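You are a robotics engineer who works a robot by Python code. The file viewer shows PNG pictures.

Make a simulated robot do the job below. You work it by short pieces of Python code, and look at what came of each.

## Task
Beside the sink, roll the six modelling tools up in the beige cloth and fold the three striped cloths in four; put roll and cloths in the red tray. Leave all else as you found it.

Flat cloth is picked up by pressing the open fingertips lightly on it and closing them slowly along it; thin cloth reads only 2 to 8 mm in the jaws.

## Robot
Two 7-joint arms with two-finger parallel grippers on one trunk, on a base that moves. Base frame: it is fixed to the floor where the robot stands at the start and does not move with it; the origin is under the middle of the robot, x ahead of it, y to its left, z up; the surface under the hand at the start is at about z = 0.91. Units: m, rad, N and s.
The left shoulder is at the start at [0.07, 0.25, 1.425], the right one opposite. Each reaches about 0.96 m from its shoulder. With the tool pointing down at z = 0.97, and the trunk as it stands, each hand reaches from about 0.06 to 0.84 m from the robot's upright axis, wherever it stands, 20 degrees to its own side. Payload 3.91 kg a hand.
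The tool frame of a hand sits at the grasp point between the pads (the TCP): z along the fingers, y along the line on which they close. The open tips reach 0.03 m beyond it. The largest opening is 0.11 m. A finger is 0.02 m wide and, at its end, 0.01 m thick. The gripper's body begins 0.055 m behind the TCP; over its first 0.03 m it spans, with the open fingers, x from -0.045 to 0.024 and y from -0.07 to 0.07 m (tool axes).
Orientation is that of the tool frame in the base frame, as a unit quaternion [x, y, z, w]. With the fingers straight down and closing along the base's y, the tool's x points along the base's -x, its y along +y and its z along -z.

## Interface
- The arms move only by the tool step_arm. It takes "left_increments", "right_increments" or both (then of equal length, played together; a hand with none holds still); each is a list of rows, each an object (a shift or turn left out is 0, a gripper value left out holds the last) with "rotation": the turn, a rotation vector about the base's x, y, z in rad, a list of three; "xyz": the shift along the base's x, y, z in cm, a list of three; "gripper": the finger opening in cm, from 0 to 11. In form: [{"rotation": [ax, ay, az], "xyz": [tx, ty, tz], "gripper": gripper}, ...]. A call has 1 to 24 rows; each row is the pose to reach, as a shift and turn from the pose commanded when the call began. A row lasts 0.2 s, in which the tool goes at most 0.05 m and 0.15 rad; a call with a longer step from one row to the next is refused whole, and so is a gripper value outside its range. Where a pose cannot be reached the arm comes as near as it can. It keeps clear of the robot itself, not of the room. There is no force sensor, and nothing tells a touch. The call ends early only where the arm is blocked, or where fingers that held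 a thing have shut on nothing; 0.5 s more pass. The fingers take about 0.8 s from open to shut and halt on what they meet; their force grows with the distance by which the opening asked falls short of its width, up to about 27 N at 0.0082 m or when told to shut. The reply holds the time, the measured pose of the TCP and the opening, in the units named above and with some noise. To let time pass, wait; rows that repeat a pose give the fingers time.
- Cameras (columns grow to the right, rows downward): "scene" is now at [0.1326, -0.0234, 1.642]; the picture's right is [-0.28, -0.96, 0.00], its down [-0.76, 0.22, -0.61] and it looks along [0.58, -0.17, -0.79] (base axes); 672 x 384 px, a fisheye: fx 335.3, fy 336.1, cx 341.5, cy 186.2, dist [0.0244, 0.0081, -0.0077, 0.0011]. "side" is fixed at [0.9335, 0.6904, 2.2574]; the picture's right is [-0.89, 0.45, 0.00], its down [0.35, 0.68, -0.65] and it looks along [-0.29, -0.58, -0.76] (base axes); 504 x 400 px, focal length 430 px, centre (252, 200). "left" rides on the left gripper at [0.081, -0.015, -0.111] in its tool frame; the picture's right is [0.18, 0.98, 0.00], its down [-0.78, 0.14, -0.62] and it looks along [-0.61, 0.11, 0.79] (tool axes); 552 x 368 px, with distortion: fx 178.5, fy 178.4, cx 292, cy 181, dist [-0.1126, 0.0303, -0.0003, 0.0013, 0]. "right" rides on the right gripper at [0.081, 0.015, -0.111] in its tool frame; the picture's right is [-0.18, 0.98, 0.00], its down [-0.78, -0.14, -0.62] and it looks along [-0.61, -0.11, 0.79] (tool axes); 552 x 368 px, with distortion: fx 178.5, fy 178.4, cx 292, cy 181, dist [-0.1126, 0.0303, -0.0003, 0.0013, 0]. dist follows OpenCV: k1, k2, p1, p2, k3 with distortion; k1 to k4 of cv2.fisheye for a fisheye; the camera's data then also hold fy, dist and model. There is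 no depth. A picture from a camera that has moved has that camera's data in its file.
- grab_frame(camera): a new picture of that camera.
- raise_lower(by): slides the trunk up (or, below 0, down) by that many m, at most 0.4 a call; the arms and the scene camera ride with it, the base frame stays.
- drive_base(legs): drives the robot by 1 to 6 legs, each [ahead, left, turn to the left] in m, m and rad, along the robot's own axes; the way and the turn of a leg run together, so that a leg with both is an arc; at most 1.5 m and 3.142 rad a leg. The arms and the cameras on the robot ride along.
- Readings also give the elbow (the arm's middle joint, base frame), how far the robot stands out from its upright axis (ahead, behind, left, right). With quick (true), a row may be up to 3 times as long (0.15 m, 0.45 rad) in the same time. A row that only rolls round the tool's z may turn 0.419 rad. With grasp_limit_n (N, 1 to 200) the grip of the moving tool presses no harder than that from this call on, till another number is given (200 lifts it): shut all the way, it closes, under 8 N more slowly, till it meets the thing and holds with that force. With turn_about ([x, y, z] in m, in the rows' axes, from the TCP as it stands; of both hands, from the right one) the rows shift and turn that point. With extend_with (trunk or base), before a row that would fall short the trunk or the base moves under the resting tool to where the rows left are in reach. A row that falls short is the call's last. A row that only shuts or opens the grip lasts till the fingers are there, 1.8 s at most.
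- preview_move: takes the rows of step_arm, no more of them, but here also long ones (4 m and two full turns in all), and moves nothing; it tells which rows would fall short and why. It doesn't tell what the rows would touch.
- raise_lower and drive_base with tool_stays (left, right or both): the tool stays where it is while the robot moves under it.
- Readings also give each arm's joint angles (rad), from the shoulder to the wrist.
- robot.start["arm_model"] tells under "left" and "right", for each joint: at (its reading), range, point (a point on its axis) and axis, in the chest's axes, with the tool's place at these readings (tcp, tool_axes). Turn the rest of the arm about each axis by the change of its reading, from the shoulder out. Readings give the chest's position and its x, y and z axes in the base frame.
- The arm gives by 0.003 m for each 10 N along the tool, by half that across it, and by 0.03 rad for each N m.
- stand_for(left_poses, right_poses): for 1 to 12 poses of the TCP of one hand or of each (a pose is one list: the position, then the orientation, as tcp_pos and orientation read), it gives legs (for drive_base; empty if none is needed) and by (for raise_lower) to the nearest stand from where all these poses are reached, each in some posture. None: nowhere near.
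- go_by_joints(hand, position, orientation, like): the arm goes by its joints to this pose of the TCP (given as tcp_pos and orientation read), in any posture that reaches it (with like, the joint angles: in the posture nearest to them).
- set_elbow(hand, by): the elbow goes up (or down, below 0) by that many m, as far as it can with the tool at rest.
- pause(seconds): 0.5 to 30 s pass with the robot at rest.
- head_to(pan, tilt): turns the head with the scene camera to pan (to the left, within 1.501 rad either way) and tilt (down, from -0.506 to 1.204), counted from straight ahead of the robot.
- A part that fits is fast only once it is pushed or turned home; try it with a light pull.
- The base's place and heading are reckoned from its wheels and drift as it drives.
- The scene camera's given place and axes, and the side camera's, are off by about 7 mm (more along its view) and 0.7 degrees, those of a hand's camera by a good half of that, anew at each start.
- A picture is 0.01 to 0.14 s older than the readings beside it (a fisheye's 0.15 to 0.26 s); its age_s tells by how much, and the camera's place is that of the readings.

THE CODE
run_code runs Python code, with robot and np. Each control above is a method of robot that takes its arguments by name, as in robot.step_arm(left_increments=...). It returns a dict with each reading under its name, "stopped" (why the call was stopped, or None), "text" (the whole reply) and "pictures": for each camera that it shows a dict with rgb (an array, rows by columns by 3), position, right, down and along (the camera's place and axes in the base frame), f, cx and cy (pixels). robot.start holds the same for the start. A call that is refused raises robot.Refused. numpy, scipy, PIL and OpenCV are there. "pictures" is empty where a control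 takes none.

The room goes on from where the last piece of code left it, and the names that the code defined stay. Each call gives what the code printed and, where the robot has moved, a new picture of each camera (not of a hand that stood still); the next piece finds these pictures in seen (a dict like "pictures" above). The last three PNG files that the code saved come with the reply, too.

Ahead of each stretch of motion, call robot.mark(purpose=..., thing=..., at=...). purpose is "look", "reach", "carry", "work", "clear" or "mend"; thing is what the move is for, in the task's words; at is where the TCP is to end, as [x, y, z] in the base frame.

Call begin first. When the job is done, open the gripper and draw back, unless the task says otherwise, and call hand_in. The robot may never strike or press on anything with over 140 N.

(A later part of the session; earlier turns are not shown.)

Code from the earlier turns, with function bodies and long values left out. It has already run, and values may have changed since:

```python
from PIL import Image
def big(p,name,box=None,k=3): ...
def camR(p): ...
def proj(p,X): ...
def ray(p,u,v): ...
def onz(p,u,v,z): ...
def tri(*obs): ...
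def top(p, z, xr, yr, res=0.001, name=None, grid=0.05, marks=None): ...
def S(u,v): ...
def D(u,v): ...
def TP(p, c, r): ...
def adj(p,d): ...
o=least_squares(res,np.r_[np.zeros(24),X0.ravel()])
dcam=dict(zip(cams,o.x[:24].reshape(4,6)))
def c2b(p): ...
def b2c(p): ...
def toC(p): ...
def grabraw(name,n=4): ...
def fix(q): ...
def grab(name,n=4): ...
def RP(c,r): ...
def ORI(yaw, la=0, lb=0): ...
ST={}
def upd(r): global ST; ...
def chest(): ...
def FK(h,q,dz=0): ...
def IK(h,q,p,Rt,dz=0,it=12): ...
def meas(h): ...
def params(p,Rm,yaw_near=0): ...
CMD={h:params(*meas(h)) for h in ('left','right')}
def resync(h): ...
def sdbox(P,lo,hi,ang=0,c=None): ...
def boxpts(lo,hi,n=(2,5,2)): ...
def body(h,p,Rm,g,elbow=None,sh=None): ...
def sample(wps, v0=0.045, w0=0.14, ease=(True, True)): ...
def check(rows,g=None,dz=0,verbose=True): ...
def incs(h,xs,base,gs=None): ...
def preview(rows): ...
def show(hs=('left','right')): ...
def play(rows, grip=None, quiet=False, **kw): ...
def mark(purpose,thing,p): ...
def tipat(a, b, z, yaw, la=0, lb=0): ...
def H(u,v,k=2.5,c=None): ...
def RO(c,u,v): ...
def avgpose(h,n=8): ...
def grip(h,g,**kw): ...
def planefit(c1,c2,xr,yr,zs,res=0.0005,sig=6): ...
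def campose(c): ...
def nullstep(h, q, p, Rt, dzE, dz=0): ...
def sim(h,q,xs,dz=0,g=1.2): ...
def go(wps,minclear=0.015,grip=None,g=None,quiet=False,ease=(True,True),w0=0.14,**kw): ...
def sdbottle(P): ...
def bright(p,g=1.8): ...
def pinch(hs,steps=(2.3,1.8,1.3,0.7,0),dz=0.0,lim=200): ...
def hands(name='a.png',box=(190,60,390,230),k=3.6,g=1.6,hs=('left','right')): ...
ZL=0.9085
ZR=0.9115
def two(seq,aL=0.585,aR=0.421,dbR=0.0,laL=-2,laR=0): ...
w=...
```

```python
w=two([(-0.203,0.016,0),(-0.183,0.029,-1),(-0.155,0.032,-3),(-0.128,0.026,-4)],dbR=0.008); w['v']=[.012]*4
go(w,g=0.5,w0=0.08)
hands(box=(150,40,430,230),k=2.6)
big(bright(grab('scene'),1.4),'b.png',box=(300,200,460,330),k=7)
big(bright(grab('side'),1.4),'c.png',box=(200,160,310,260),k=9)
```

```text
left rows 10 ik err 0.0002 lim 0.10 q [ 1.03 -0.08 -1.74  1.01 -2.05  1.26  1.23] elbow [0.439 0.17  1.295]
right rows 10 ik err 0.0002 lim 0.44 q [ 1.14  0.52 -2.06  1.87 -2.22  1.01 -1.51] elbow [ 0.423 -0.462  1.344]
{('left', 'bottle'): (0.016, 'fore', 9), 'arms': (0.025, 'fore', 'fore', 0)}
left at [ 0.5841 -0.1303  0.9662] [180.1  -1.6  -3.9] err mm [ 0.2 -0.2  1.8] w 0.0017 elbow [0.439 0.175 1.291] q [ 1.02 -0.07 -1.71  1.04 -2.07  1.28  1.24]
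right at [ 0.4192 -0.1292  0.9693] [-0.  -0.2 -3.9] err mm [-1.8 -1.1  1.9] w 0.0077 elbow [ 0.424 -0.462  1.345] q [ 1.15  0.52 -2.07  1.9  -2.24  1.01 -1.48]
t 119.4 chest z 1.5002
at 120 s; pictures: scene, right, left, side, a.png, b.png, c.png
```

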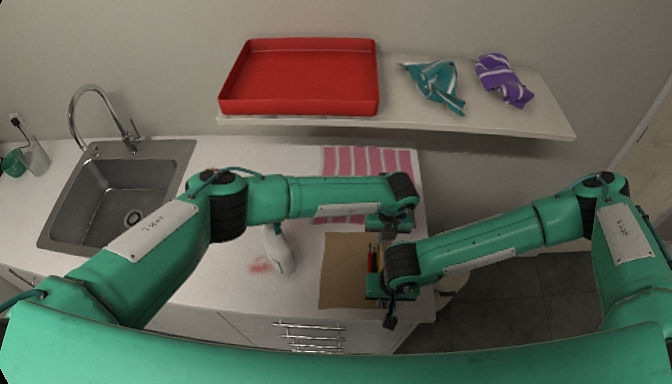

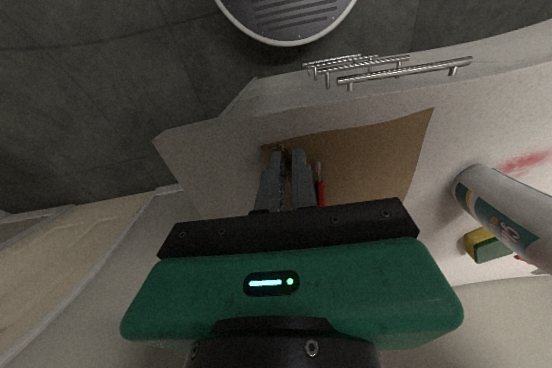

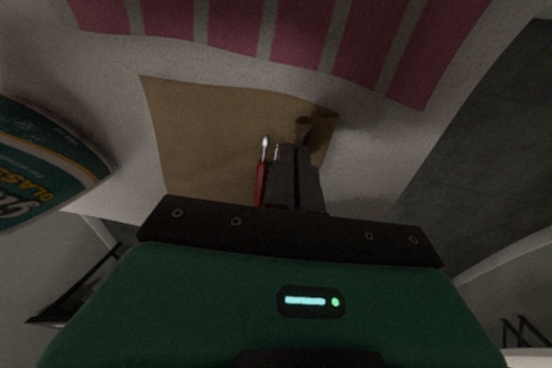

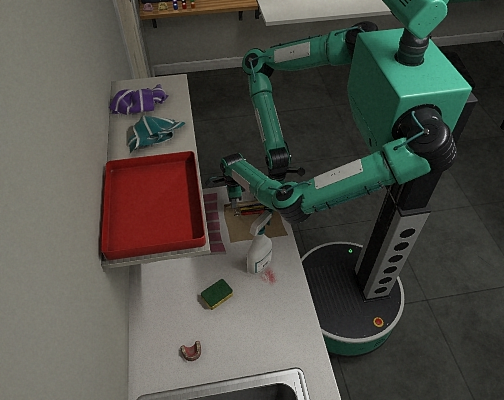

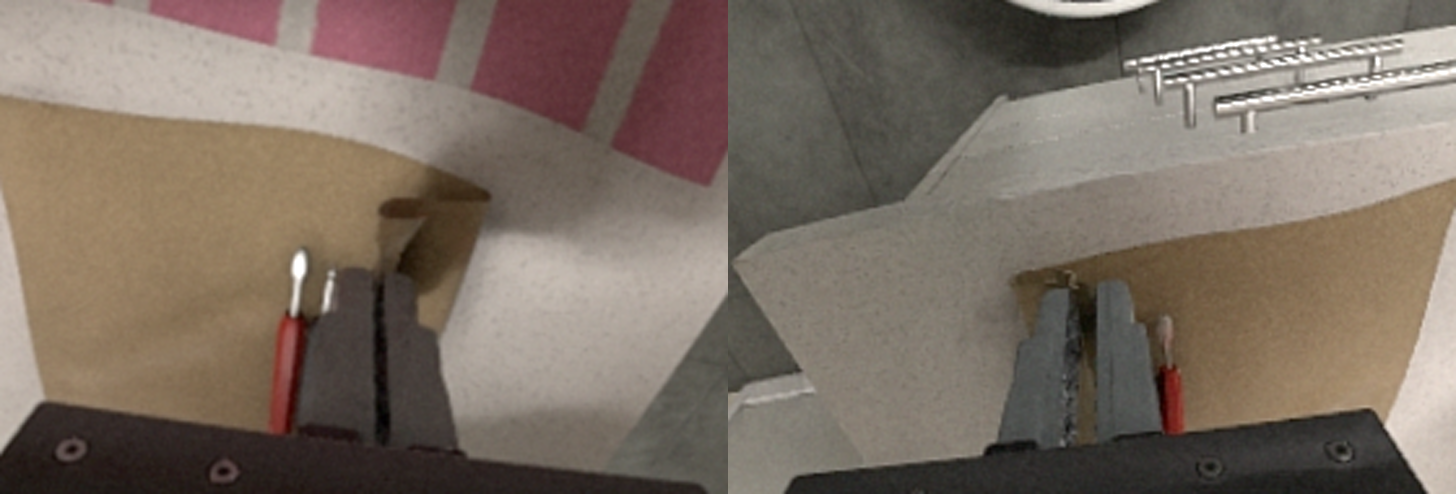

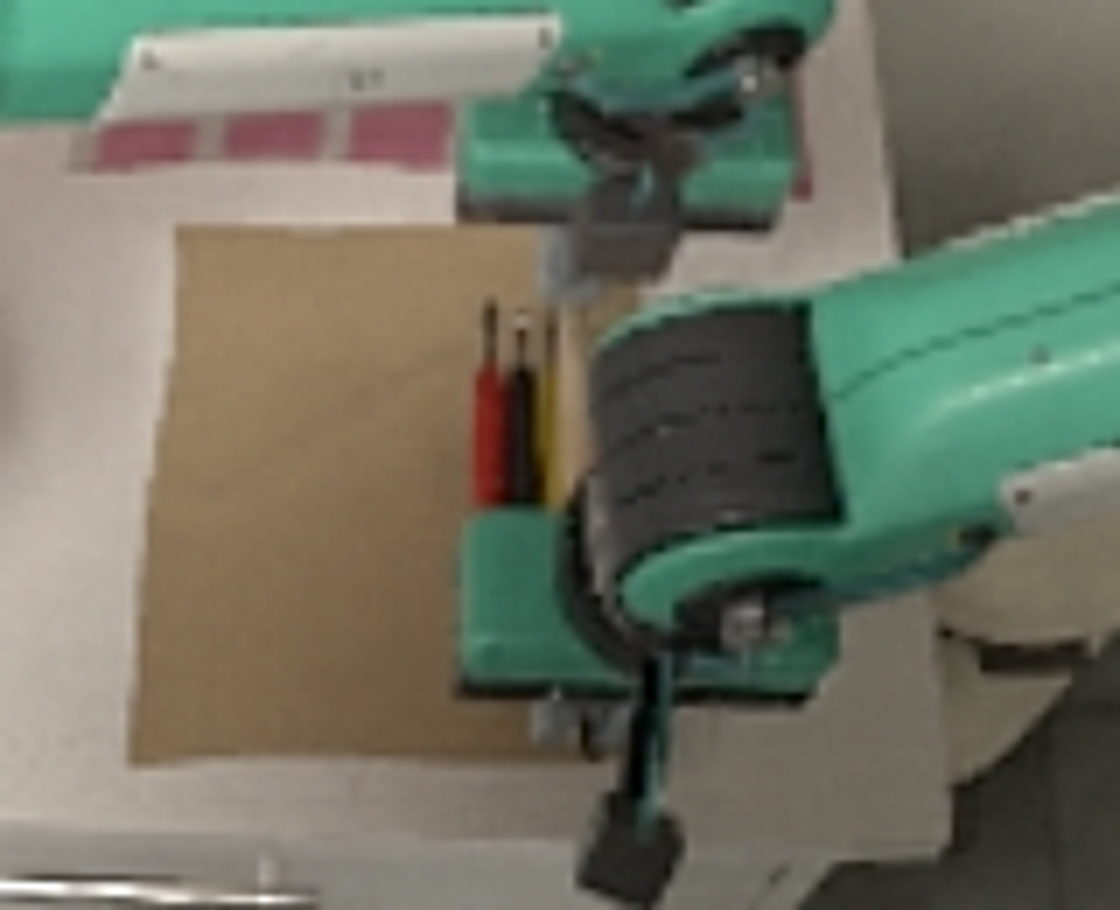

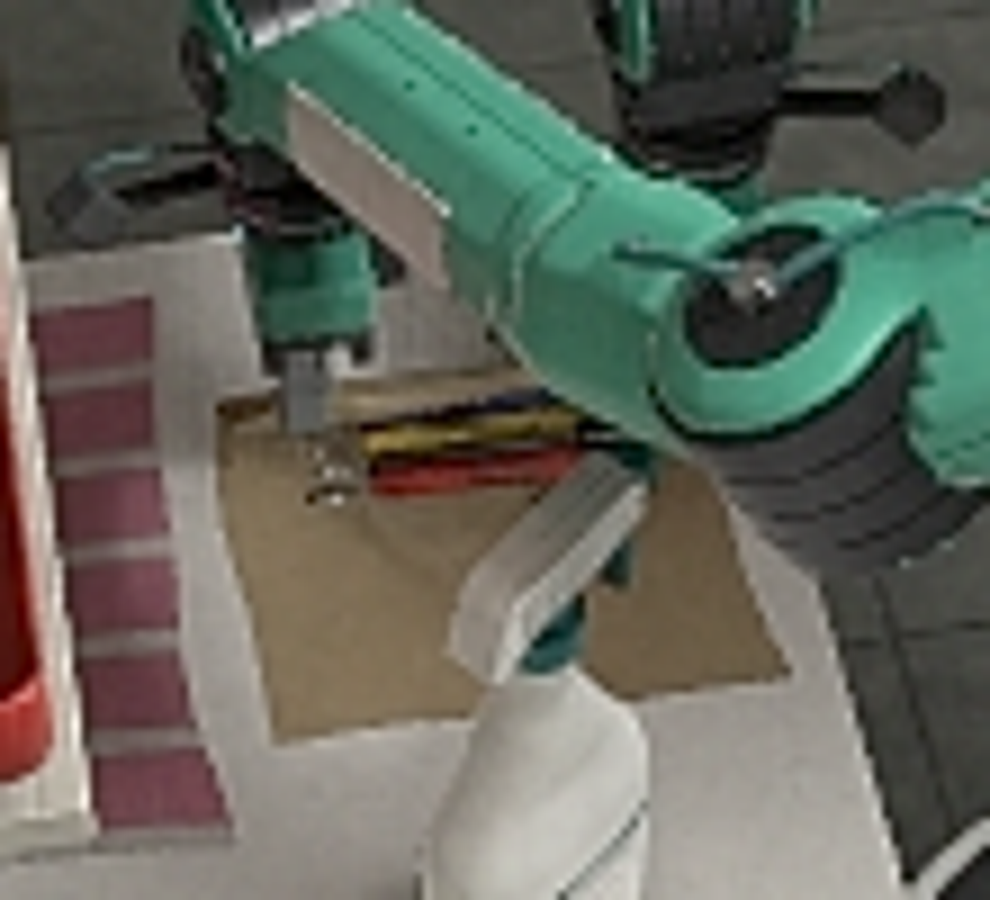

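```python
w=two([(-0.122,0.018,-5)]); w['v']=[.008]
go(w,g=0.5,w0=0.08,minclear=0.012)
mark('clear','beige cloth',[0.585,-0.125,1.0])
grip(('left','right'),4.0)
w=two([(-0.122,0.065,-5)]); w['v']=[.02]
go(w,g=4,minclear=0.012)
hands(box=(150,40,430,230),k=2.6)
big(bright(grab('scene'),1.4),'b.png',box=(300,200,460,330),k=7)
big(bright(grab('side'),1.4),'c.png',box=(200,160,310,260),k=9)
```

```text
left rows 3 ik err 0.0001 lim 0.32 q [ 1.01 -0.08 -1.73  1.   -2.08  1.27  1.22] elbow [0.436 0.171 1.288]
right rows 3 ik err 0.0002 lim 0.49 q [ 1.13  0.51 -2.07  1.86 -2.23  0.98 -1.51] elbow [ 0.423 -0.459  1.339]
{('left', 'bottle'): (0.01, 'fore', 2), 'arms': (0.034, 'fore', 'fore', 0)}
Traceback (most recent call last):
  File "code43", line 3, in <module>
    go(w,g=0.5,w0=0.08,minclear=0.012)
    ~~^^^^^^^^^^^^^^^^^^^^^^^^^^^^^^^^
  File "code18", line 5, in go
    if bad: raise RuntimeError('too close %s'%bad)
            ^^^^^^^^^^^^^^^^^^^^^^^^^^^^^^^^^^^^^^
RuntimeError: too close {('left', 'bottle'): (0.01, 'fore', 2)}
at 120 s; pictures: none, as the robot has not moved
```

```python
_body=body
def body(h,p,Rm,g,elbow=None,sh=None):
    o=_body(h,p,Rm,g,elbow,sh)
    if elbow is not None: o['fore']=(o['fore'][0],0.047); o['elb']=(elbow[None],0.07)
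    return o
w=two([(-0.122,0.0185,-7)]); w['v']=[.008]
go(w,g=0.5,w0=0.08)
mark('clear','beige cloth',[0.585,-0.125,1.0])
grip(('left','right'),4.0)
w=two([(-0.122,0.065,-7)]); w['v']=[.02]
go(w,g=4)
hands(box=(150,40,430,230),k=2.6)
big(bright(grab('scene'),1.4),'b.png',box=(300,200,460,330),k=7)
big(bright(grab('side'),1.4),'c.png',box=(200,160,310,260),k=9)
```

```text
left rows 3 ik err 0.0002 lim 0.30 q [ 1.02 -0.1  -1.74  0.97 -2.08  1.3   1.22] elbow [0.436 0.162 1.289]
right rows 3 ik err 0.0001 lim 0.50 q [ 1.13  0.53 -2.07  1.86 -2.24  0.94 -1.52] elbow [ 0.419 -0.466  1.34 ]
{('left', 'bottle'): (0.022, 'fore', 0), 'arms': (0.042, 'fore', 'wrist', 0)}
left at [ 0.5843 -0.1261  0.9576] [180.1  -1.7  -7.1] err mm [ 0.4 -0.5  0.8] w 0.0017 elbow [0.437 0.165 1.29 ] q [ 1.02 -0.09 -1.74  1.   -2.08  1.31  1.24]
right at [ 0.4196 -0.1271  0.9617] [ 0.1 -0.  -7. ] err mm [-1.4 -1.5  1.9] w 0.0077 elbow [ 0.418 -0.468  1.34 ] q [ 1.13  0.54 -2.07  1.88 -2.25  0.95 -1.51]
t 120.9 chest z 1.5002
grip [0.0396, 0.0398] None
left rows 4 ik err 0.0001 lim 0.31 q [ 1.08 -0.06 -1.71  1.1  -2.05  1.37  1.27] elbow [0.45  0.179 1.31 ]
right rows 4 ik err 0.0001 lim 0.50 q [ 1.2   0.57 -2.04  1.97 -2.19  1.   -1.51] elbow [ 0.424 -0.478  1.365]
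{('left', 'bottle'): (0.026, 'fore', 0), 'arms': (0.043, 'fore', 'wrist', 0)}
left at [ 0.5834 -0.1261  1.0041] [180.   -1.8  -7. ] err mm [-0.6 -0.4  0.8] w 0.0396 elbow [0.451 0.182 1.31 ] q [ 1.08 -0.05 -1.71  1.13 -2.05  1.38  1.28]
right at [ 0.4192 -0.1272  1.0082] [ 0.1 -0.  -7. ] err mm [-1.8 -1.6  1.9] w 0.0398 elbow [ 0.422 -0.481  1.365] q [ 1.19  0.57 -2.04  1.99 -2.2   1.02 -1.5 ]
t 122.9 chest z 1.5001
at 123 s; pictures: scene, right, left, side, a.png, b.png, c.png
```

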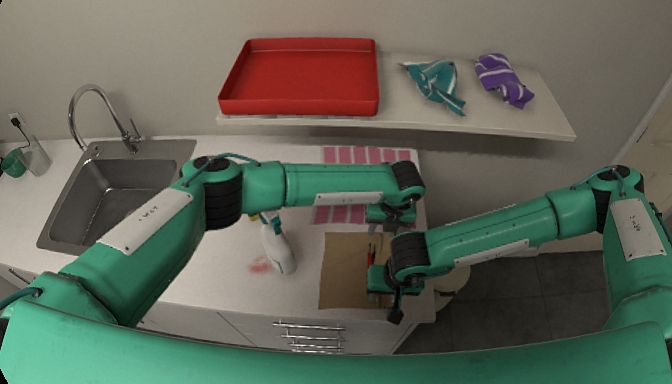

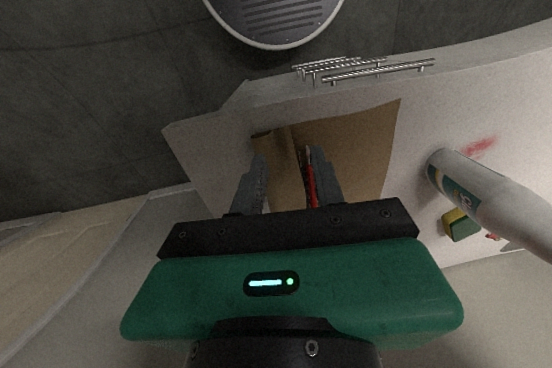

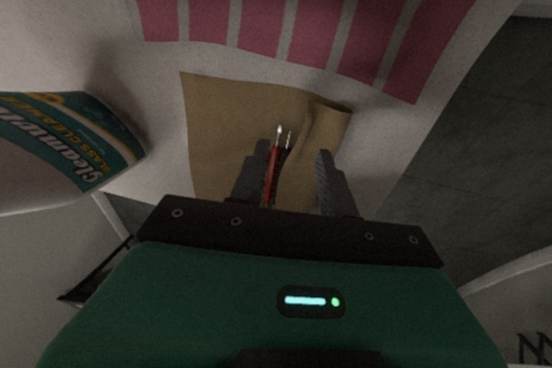

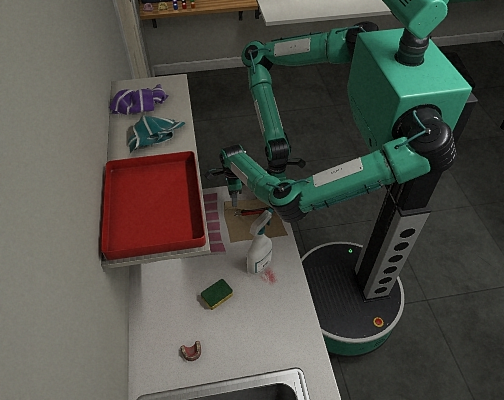

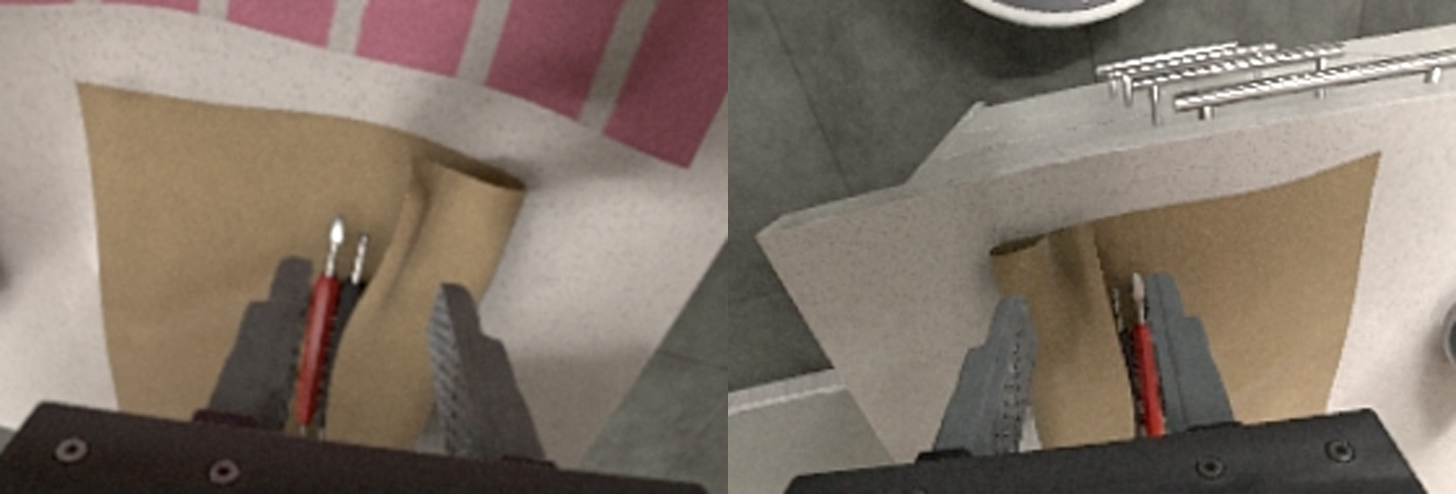

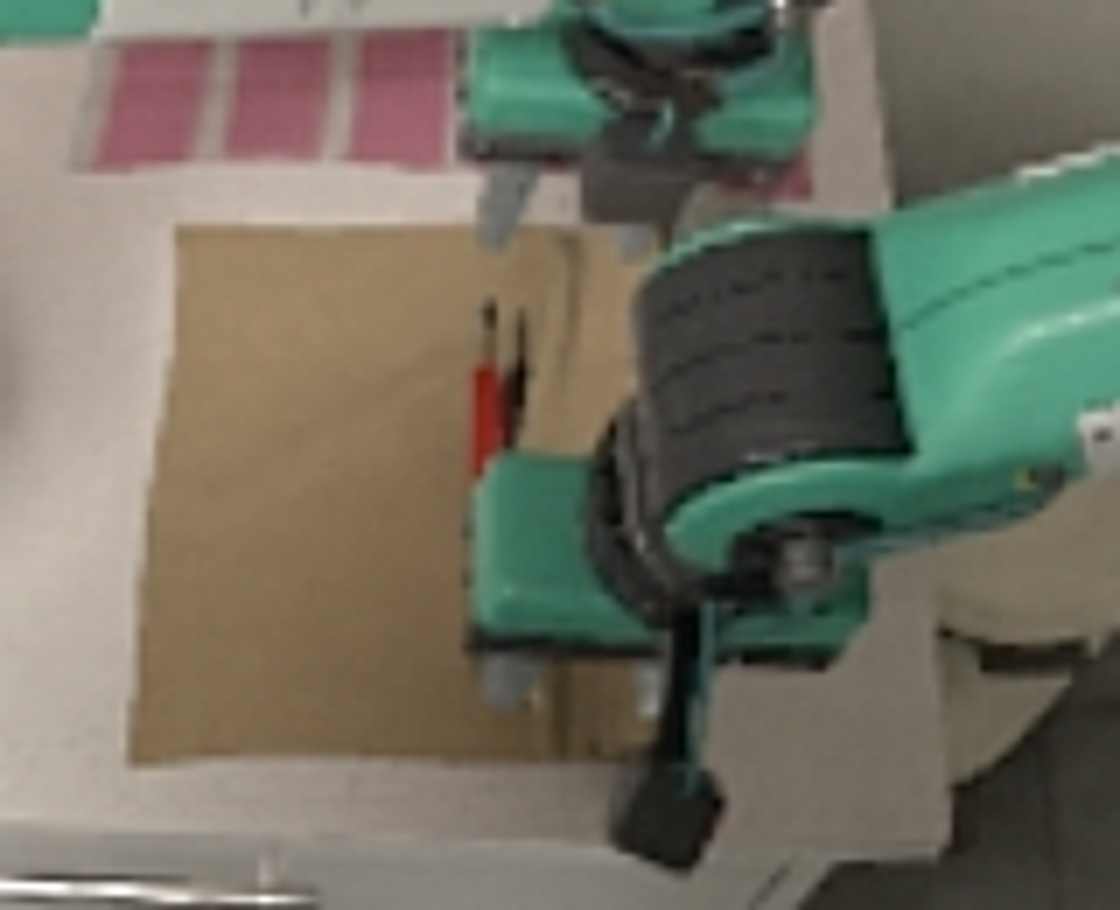

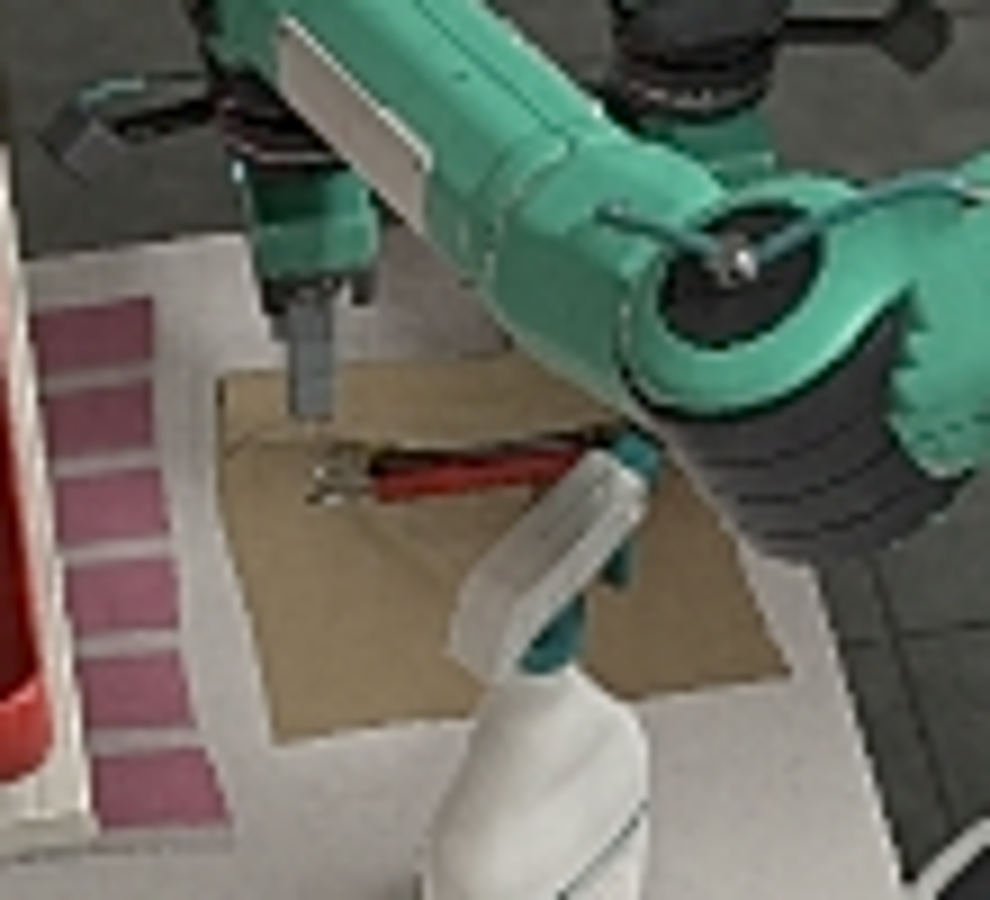

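```python
ql=grab('left');qr=grab('right')
a_=top(bright(ql),0.917,(0.38,0.65),(-0.2,0.1),res=0.0004,grid=0.02); b_=top(bright(qr),0.917,(0.38,0.65),(-0.2,0.1),res=0.0004,grid=0.02)
Image.fromarray(np.hstack([a_,b_])).save('a.png')
w={'left':[[0.575,-0.115,1.03,180,-3,-7],[0.50,-0.05,1.06,180,-12,-4],[0.43,0.0,1.03,180,-12,0],[0.42,0.006,1.0,180,-10,0],[0.42,0.007,0.985,180,-10,0],[0.42,0.007,0.972,180,-10,0]],
  'right':[[0.41,-0.22,1.03,-10,0,-7],[0.45,-0.31,1.04,-45,0,-5],[0.54,-0.29,1.03,-95,0,0],[0.595,-0.18,1.005,-140,0,0],[0.597,-0.06,0.99,-172,0,0],[0.595,0.002,0.972,-180,0,0]]}
rows=sample(w,w0=0.148); res=check(rows,g=3); preview(rows)
```

```text
left rows 24 ik err 0.0001 lim 0.35 q [ 0.97  0.39 -1.9   1.86 -2.47  1.29  1.73] elbow [0.408 0.356 1.283]
right rows 24 ik err 0.0000 lim 0.41 q [ 1.01  0.13 -1.64  1.19 -2.05  1.25  1.16] elbow [ 0.441 -0.311  1.288]
{('left', 'bottle'): (0.039, 'cam', 23), ('right', 'shelf'): (0.049, 'wrist', 19), ('right', 'bottle'): (0.028, 'body', 23), 'arms': (0.032, 'cam', 'wrist', 23)}
every row is in reach
at 123 s; pictures: scene, side, a.png
```

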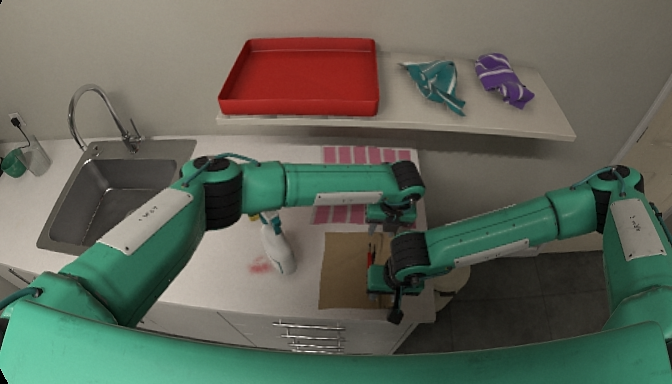

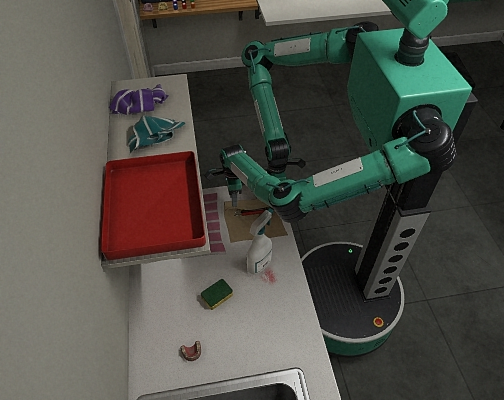

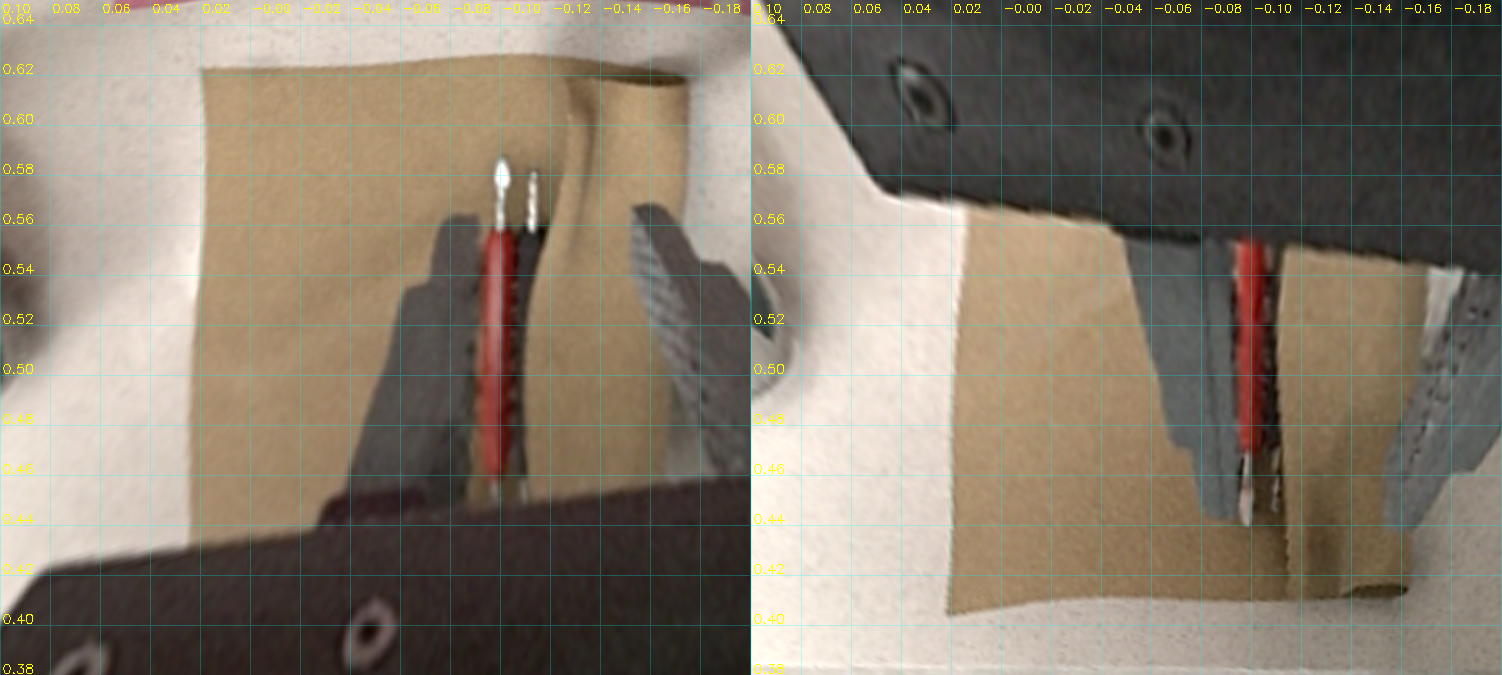

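```python
mark('reach','beige cloth, left edge',[0.42,0.005,0.94])
w={'left':[[0.575,-0.115,1.03,180,-3,-7],[0.50,-0.05,1.06,180,-12,-4],[0.43,0.0,1.03,180,-12,0],[0.42,0.005,1.0,180,-10,0],[0.42,0.005,0.98,180,-9,0],[0.42,0.005,0.962,180,-8,0]],
  'right':[[0.41,-0.22,1.03,-10,0,-7],[0.45,-0.31,1.04,-45,0,-5],[0.54,-0.29,1.03,-95,0,0],[0.595,-0.18,1.005,-140,0,0],[0.597,-0.06,0.985,-172,0,0],[0.596,-0.002,0.965,-180,0,0]]}
go(w,w0=0.148,g=3,grip={'left':{3:2.8},'right':{3:2.8}})
ql=grab('left');qr=grab('right')
a_=top(bright(ql),0.915,(0.38,0.50),(-0.05,0.07),res=0.0002,grid=0.01); b_=top(bright(qr),0.917,(0.53,0.65),(-0.05,0.07),res=0.0002,grid=0.01)
Image.fromarray(np.hstack([a_,b_])).save('a.png')
```

```text
left rows 24 ik err 0.0002 lim 0.35 q [ 0.96  0.38 -1.89  1.82 -2.44  1.26  1.7 ] elbow [0.407 0.352 1.28 ]
right rows 24 ik err 0.0000 lim 0.41 q [ 1.01  0.13 -1.65  1.18 -2.05  1.24  1.15] elbow [ 0.44  -0.312  1.285]
{('left', 'bottle'): (0.04, 'fore', 23), ('right', 'shelf'): (0.049, 'wrist', 18), ('right', 'bottle'): (0.032, 'body', 23), 'arms': (0.03, 'cam', 'wrist', 23)}
left at [0.4198 0.0056 0.9628] [180.3  -8.   -0.2] err mm [-0.2  0.6  0.8] w 0.0276 elbow [0.404 0.354 1.276] q [ 0.95  0.38 -1.88  1.83 -2.45  1.29  1.7 ]
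right at [ 0.5941 -0.0031  0.9663] [-180.     0.3    0.3] err mm [-1.9 -1.1  1.3] w 0.0278 elbow [ 0.438 -0.317  1.285] q [ 1.    0.15 -1.64  1.21 -2.06  1.25  1.17]
t 128.8 chest z 1.4998
at 129 s; pictures: scene, right, left, side, a.png
```

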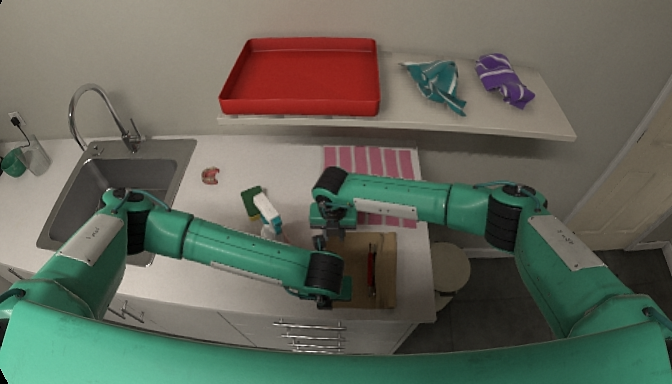

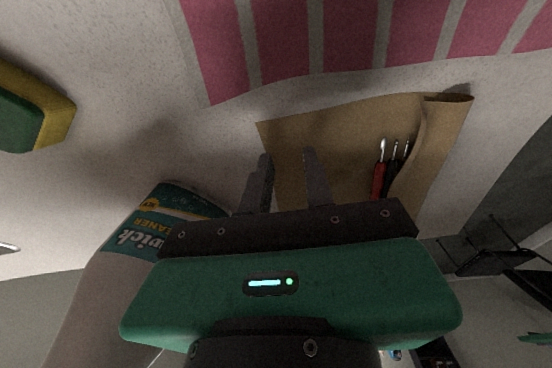

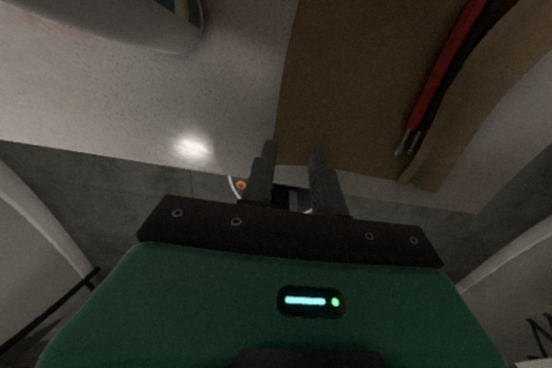

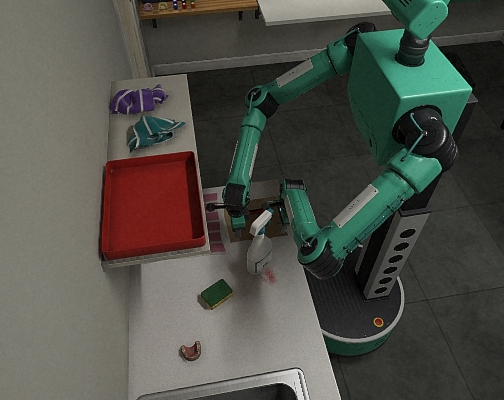

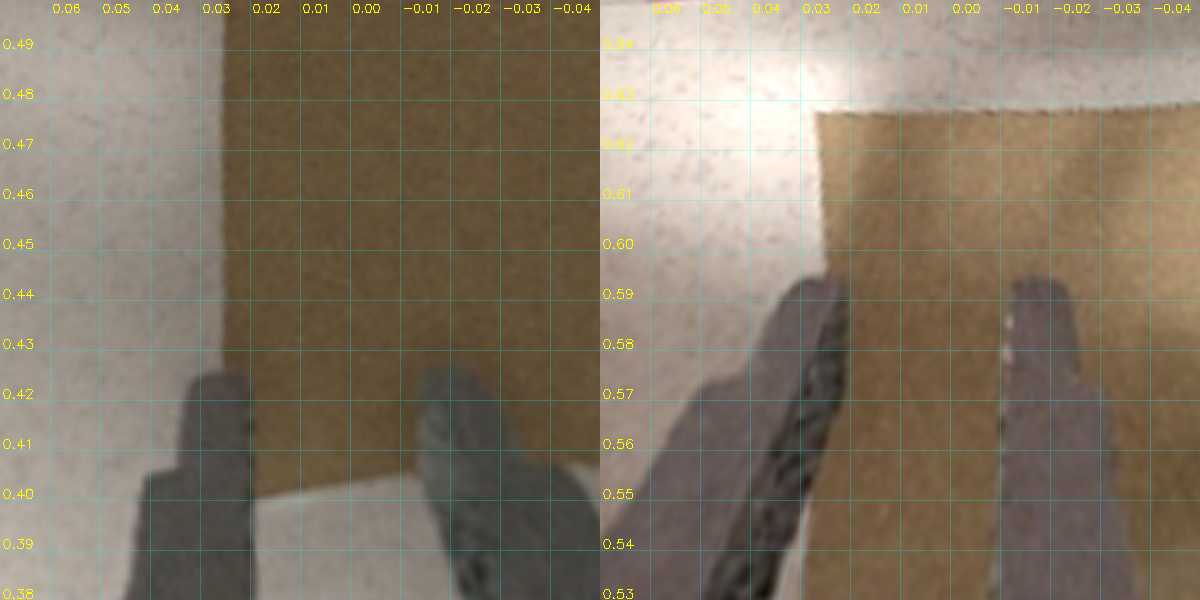

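```python
p,Rm=meas('right'); w_=ST['right_width']/2+.002
rr=grabraw('right',6)
P=np.array([[.009,-w_,.03],[.009,w_,.03]])@Rm.T+p
print(proj(fix(rr),P),proj(rr,P)); print(Rm.T@(rr['position']-p), (Rm.T@camR(rr).T).T.round(3))
big(bright(rr),'c.png',box=(230,110,350,220),k=8)
```

```text
[[274.04152931 152.87054477]
 [309.49531374 147.27192457]] [[274.99886245 151.23898132]
 [310.66240116 145.53229499]]
[ 0.08127617  0.01290589 -0.11057555] [[-0.177  0.984  0.003]
 [-0.776 -0.138 -0.615]
 [-0.605 -0.112  0.788]]
at 129 s; pictures: c.png
```

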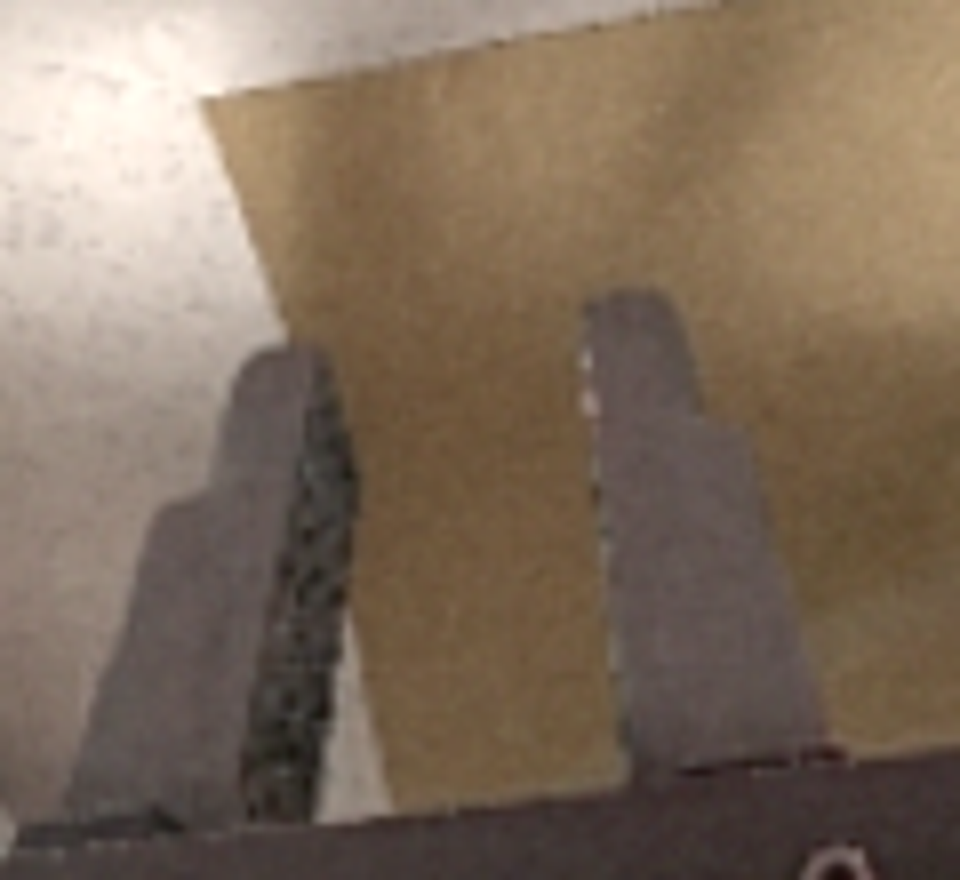

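```python
dcam['right']=o.x[12:18].copy(); dcam['right'][1]*=0.45; dcam['right'][3]*=0.45
go({'left':[[0.42,0.0065,0.9355,180,-8,0]],'right':[[0.596,0.0015,0.937,-180,0,0]],'v':[.012]},g=2.8)
```

```text
left rows 4 ik err 0.0001 lim 0.39 q [ 0.92  0.37 -1.89  1.76 -2.47  1.23  1.68] elbow [0.399 0.349 1.265]
right rows 4 ik err 0.0001 lim 0.50 q [ 0.97  0.1  -1.65  1.09 -2.07  1.19  1.12] elbow [ 0.432 -0.297  1.272]
{('left', 'bottle'): (0.038, 'cam', 3), ('right', 'bottle'): (0.029, 'body', 3), 'arms': (0.03, 'cam', 'wrist', 3)}
left at [0.4194 0.0058 0.9413] [180.2  -8.   -0. ] err mm [-0.6 -0.7  5.8] w 0.0276 elbow [0.398 0.35  1.266] q [ 0.92  0.37 -1.89  1.78 -2.47  1.25  1.69]
right at [ 5.946e-01 -1.000e-04  9.437e-01] [-180.   -0.   -0.] err mm [-1.4 -1.6  6.7] w 0.0276 elbow [ 0.432 -0.304  1.275] q [ 0.97  0.12 -1.65  1.13 -2.07  1.21  1.14]
t 129.9 chest z 1.5005
at 130 s; pictures: scene, right, left, side
```

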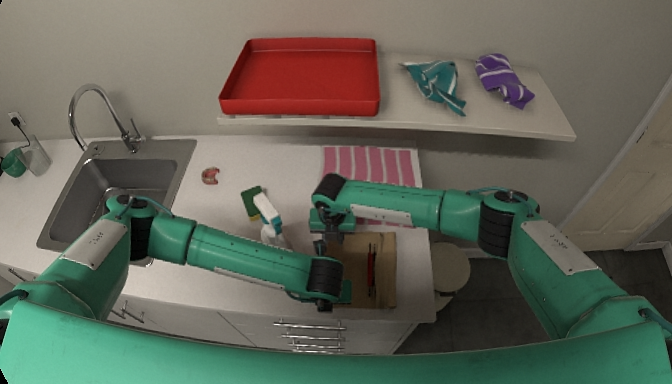

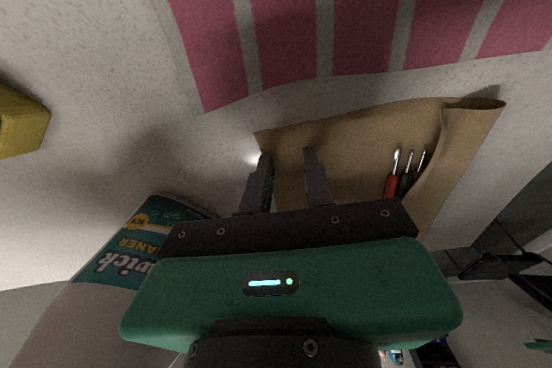

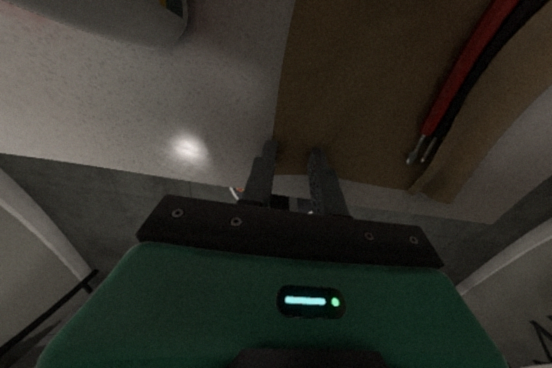

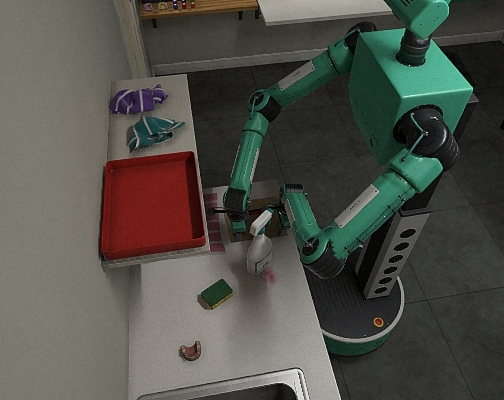

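```python
mark('work','beige cloth, pinch its left edge',CMD['left'])
pinch(('left','right'),steps=(2.1,1.4,0),dz=0.002)
hands();
def two2(seq,aL=0.424,aR=0.596,laL=-8,laR=0):
    return {'left':[tipat(aL,b+0.005*(1-(i+1)/len(seq)),0.910+h,180,laL,lb) for i,(b,h,lb) in enumerate(seq)],'right':[tipat(aR,b,0.912+h,-180,laR,lb) for b,h,lb in seq]}
w=two2([(-0.012,0.032,-2),(-0.05,0.066,-8),(-0.10,0.075,-15),(-0.15,0.052,-22),(-0.188,0.016,-25)]); w['v']=[.02,.025,.025,.025,.015]
rows=sample(w); check(rows,g=.5); preview(rows);
```

```text
left at [0.4195 0.0057 0.9414] [180.   -7.9  -0. ] err mm [-0.5 -0.8  3.9] w 0.0072 elbow [0.398 0.35  1.266] q [ 0.92  0.37 -1.89  1.78 -2.47  1.25  1.68]
right at [5.946e-01 5.000e-04 9.437e-01] [-1.798e+02  1.000e-01  1.000e-01] err mm [-1.4 -1.   4.7] w 0.0017 elbow [ 0.433 -0.304  1.275] q [ 0.98  0.12 -1.65  1.13 -2.08  1.21  1.14]
t 135.8 chest z 1.4999
left rows 14 ik err 0.0001 lim 0.05 q [ 0.83 -0.35 -1.82  1.01 -2.35  1.7   1.56] elbow [0.368 0.068 1.247]
right rows 14 ik err 0.0001 lim 0.52 q [ 0.84  0.66 -1.44  1.38 -1.7   0.88  0.58] elbow [ 0.349 -0.508  1.285]
{('left', 'bottle'): (0.04, 'fore', 1), ('right', 'shelf'): (0.046, 'wrist', 5), ('right', 'bottle'): (0.031, 'body', 0), 'arms': (0.029, 'cam', 'wrist', 10)}
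left hand would fall short: row 13, 14 (row 13: the arm would meet the robot's body; short by 0.009 m and 0.0 rad; the last pose is in reach with the trunk moved by -0.05 m; with extend_with the robot looks for a place from which the rows are in reach)
at 136 s; pictures: scene, right, left, side, a.png
```

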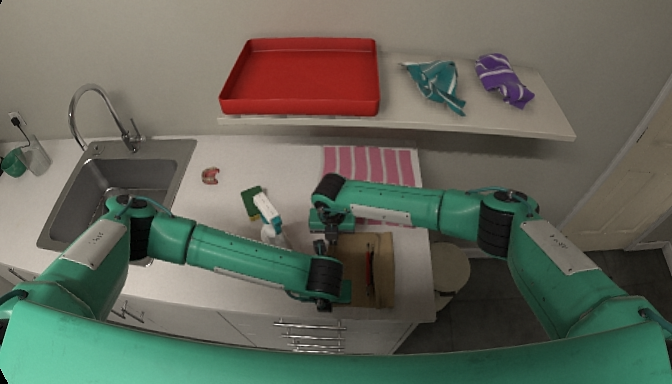

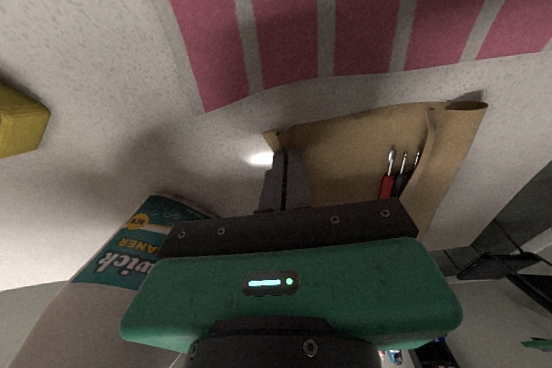

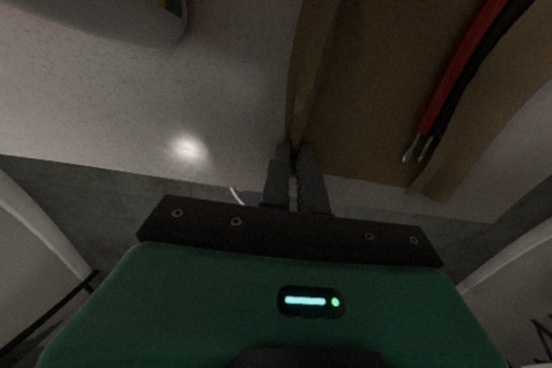

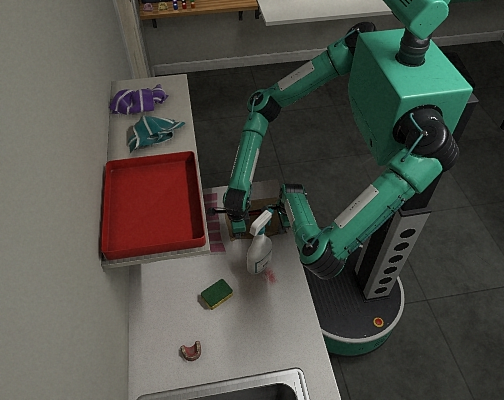

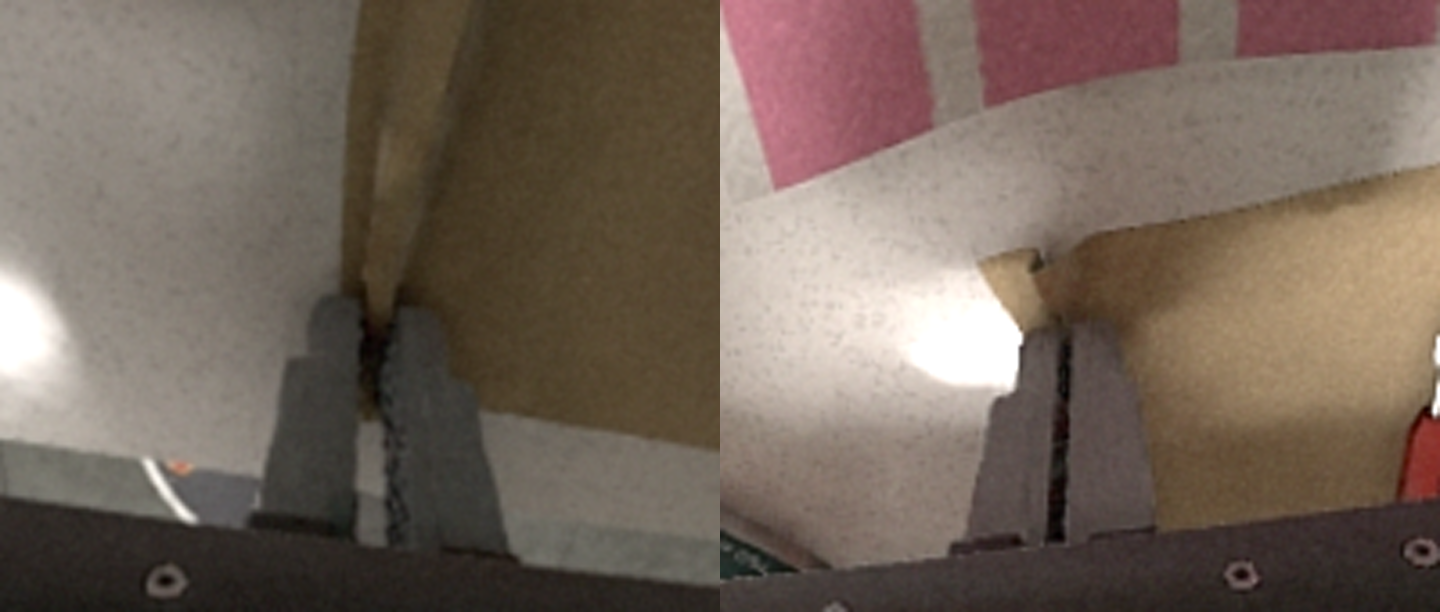

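```python
seq=[(-0.012,0.032,-1),(-0.048,0.066,-3),(-0.097,0.075,-6),(-0.146,0.052,-9),(-0.183,0.016,-10)]
w=two2(seq); w['v']=[.02,.025,.025,.025,.015]
mark('work','beige cloth, wind it round the tools',w['left'][-1])
rows=sample(w); check(rows,g=.5); r=preview(rows)
if 'every row' in r['text']:
    play(rows)
    hands(box=(120,20,460,230),k=2.2)
    big(bright(grab('scene'),1.4),'b.png',box=(300,200,460,330),k=7)
    big(bright(grab('side'),1.4),'c.png',box=(200,160,310,260),k=9)
```

```text
left rows 13 ik err 0.0001 lim 0.22 q [ 0.9  -0.18 -1.84  1.28 -2.32  1.48  1.66] elbow [0.401 0.132 1.253]
right rows 13 ik err 0.0001 lim 0.52 q [ 0.94  0.59 -1.56  1.41 -1.94  1.03  0.88] elbow [ 0.382 -0.482  1.298]
{('left', 'bottle'): (0.04, 'fore', 1), ('right', 'shelf'): (0.045, 'wrist', 5), ('right', 'bottle'): (0.031, 'body', 0), 'arms': (0.029, 'cam', 'wrist', 10)}
every row is in reach
left at [ 0.42   -0.1893  0.9559] [180.3  -7.6 -10.2] err mm [ 0.1 -1.1  0.6] w 0.0072 elbow [0.403 0.133 1.253] q [ 0.9  -0.18 -1.84  1.3  -2.32  1.49  1.68]
right at [ 0.5939 -0.1903  0.959 ] [-179.9    0.2   -9.7] err mm [-2.1 -2.1  1.5] w 0.0017 elbow [ 0.382 -0.486  1.301] q [ 0.95  0.6  -1.57  1.45 -1.95  1.04  0.91]
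t 139.4 chest z 1.4998
at 139 s; pictures: scene, right, left, side, a.png, b.png, c.png
```

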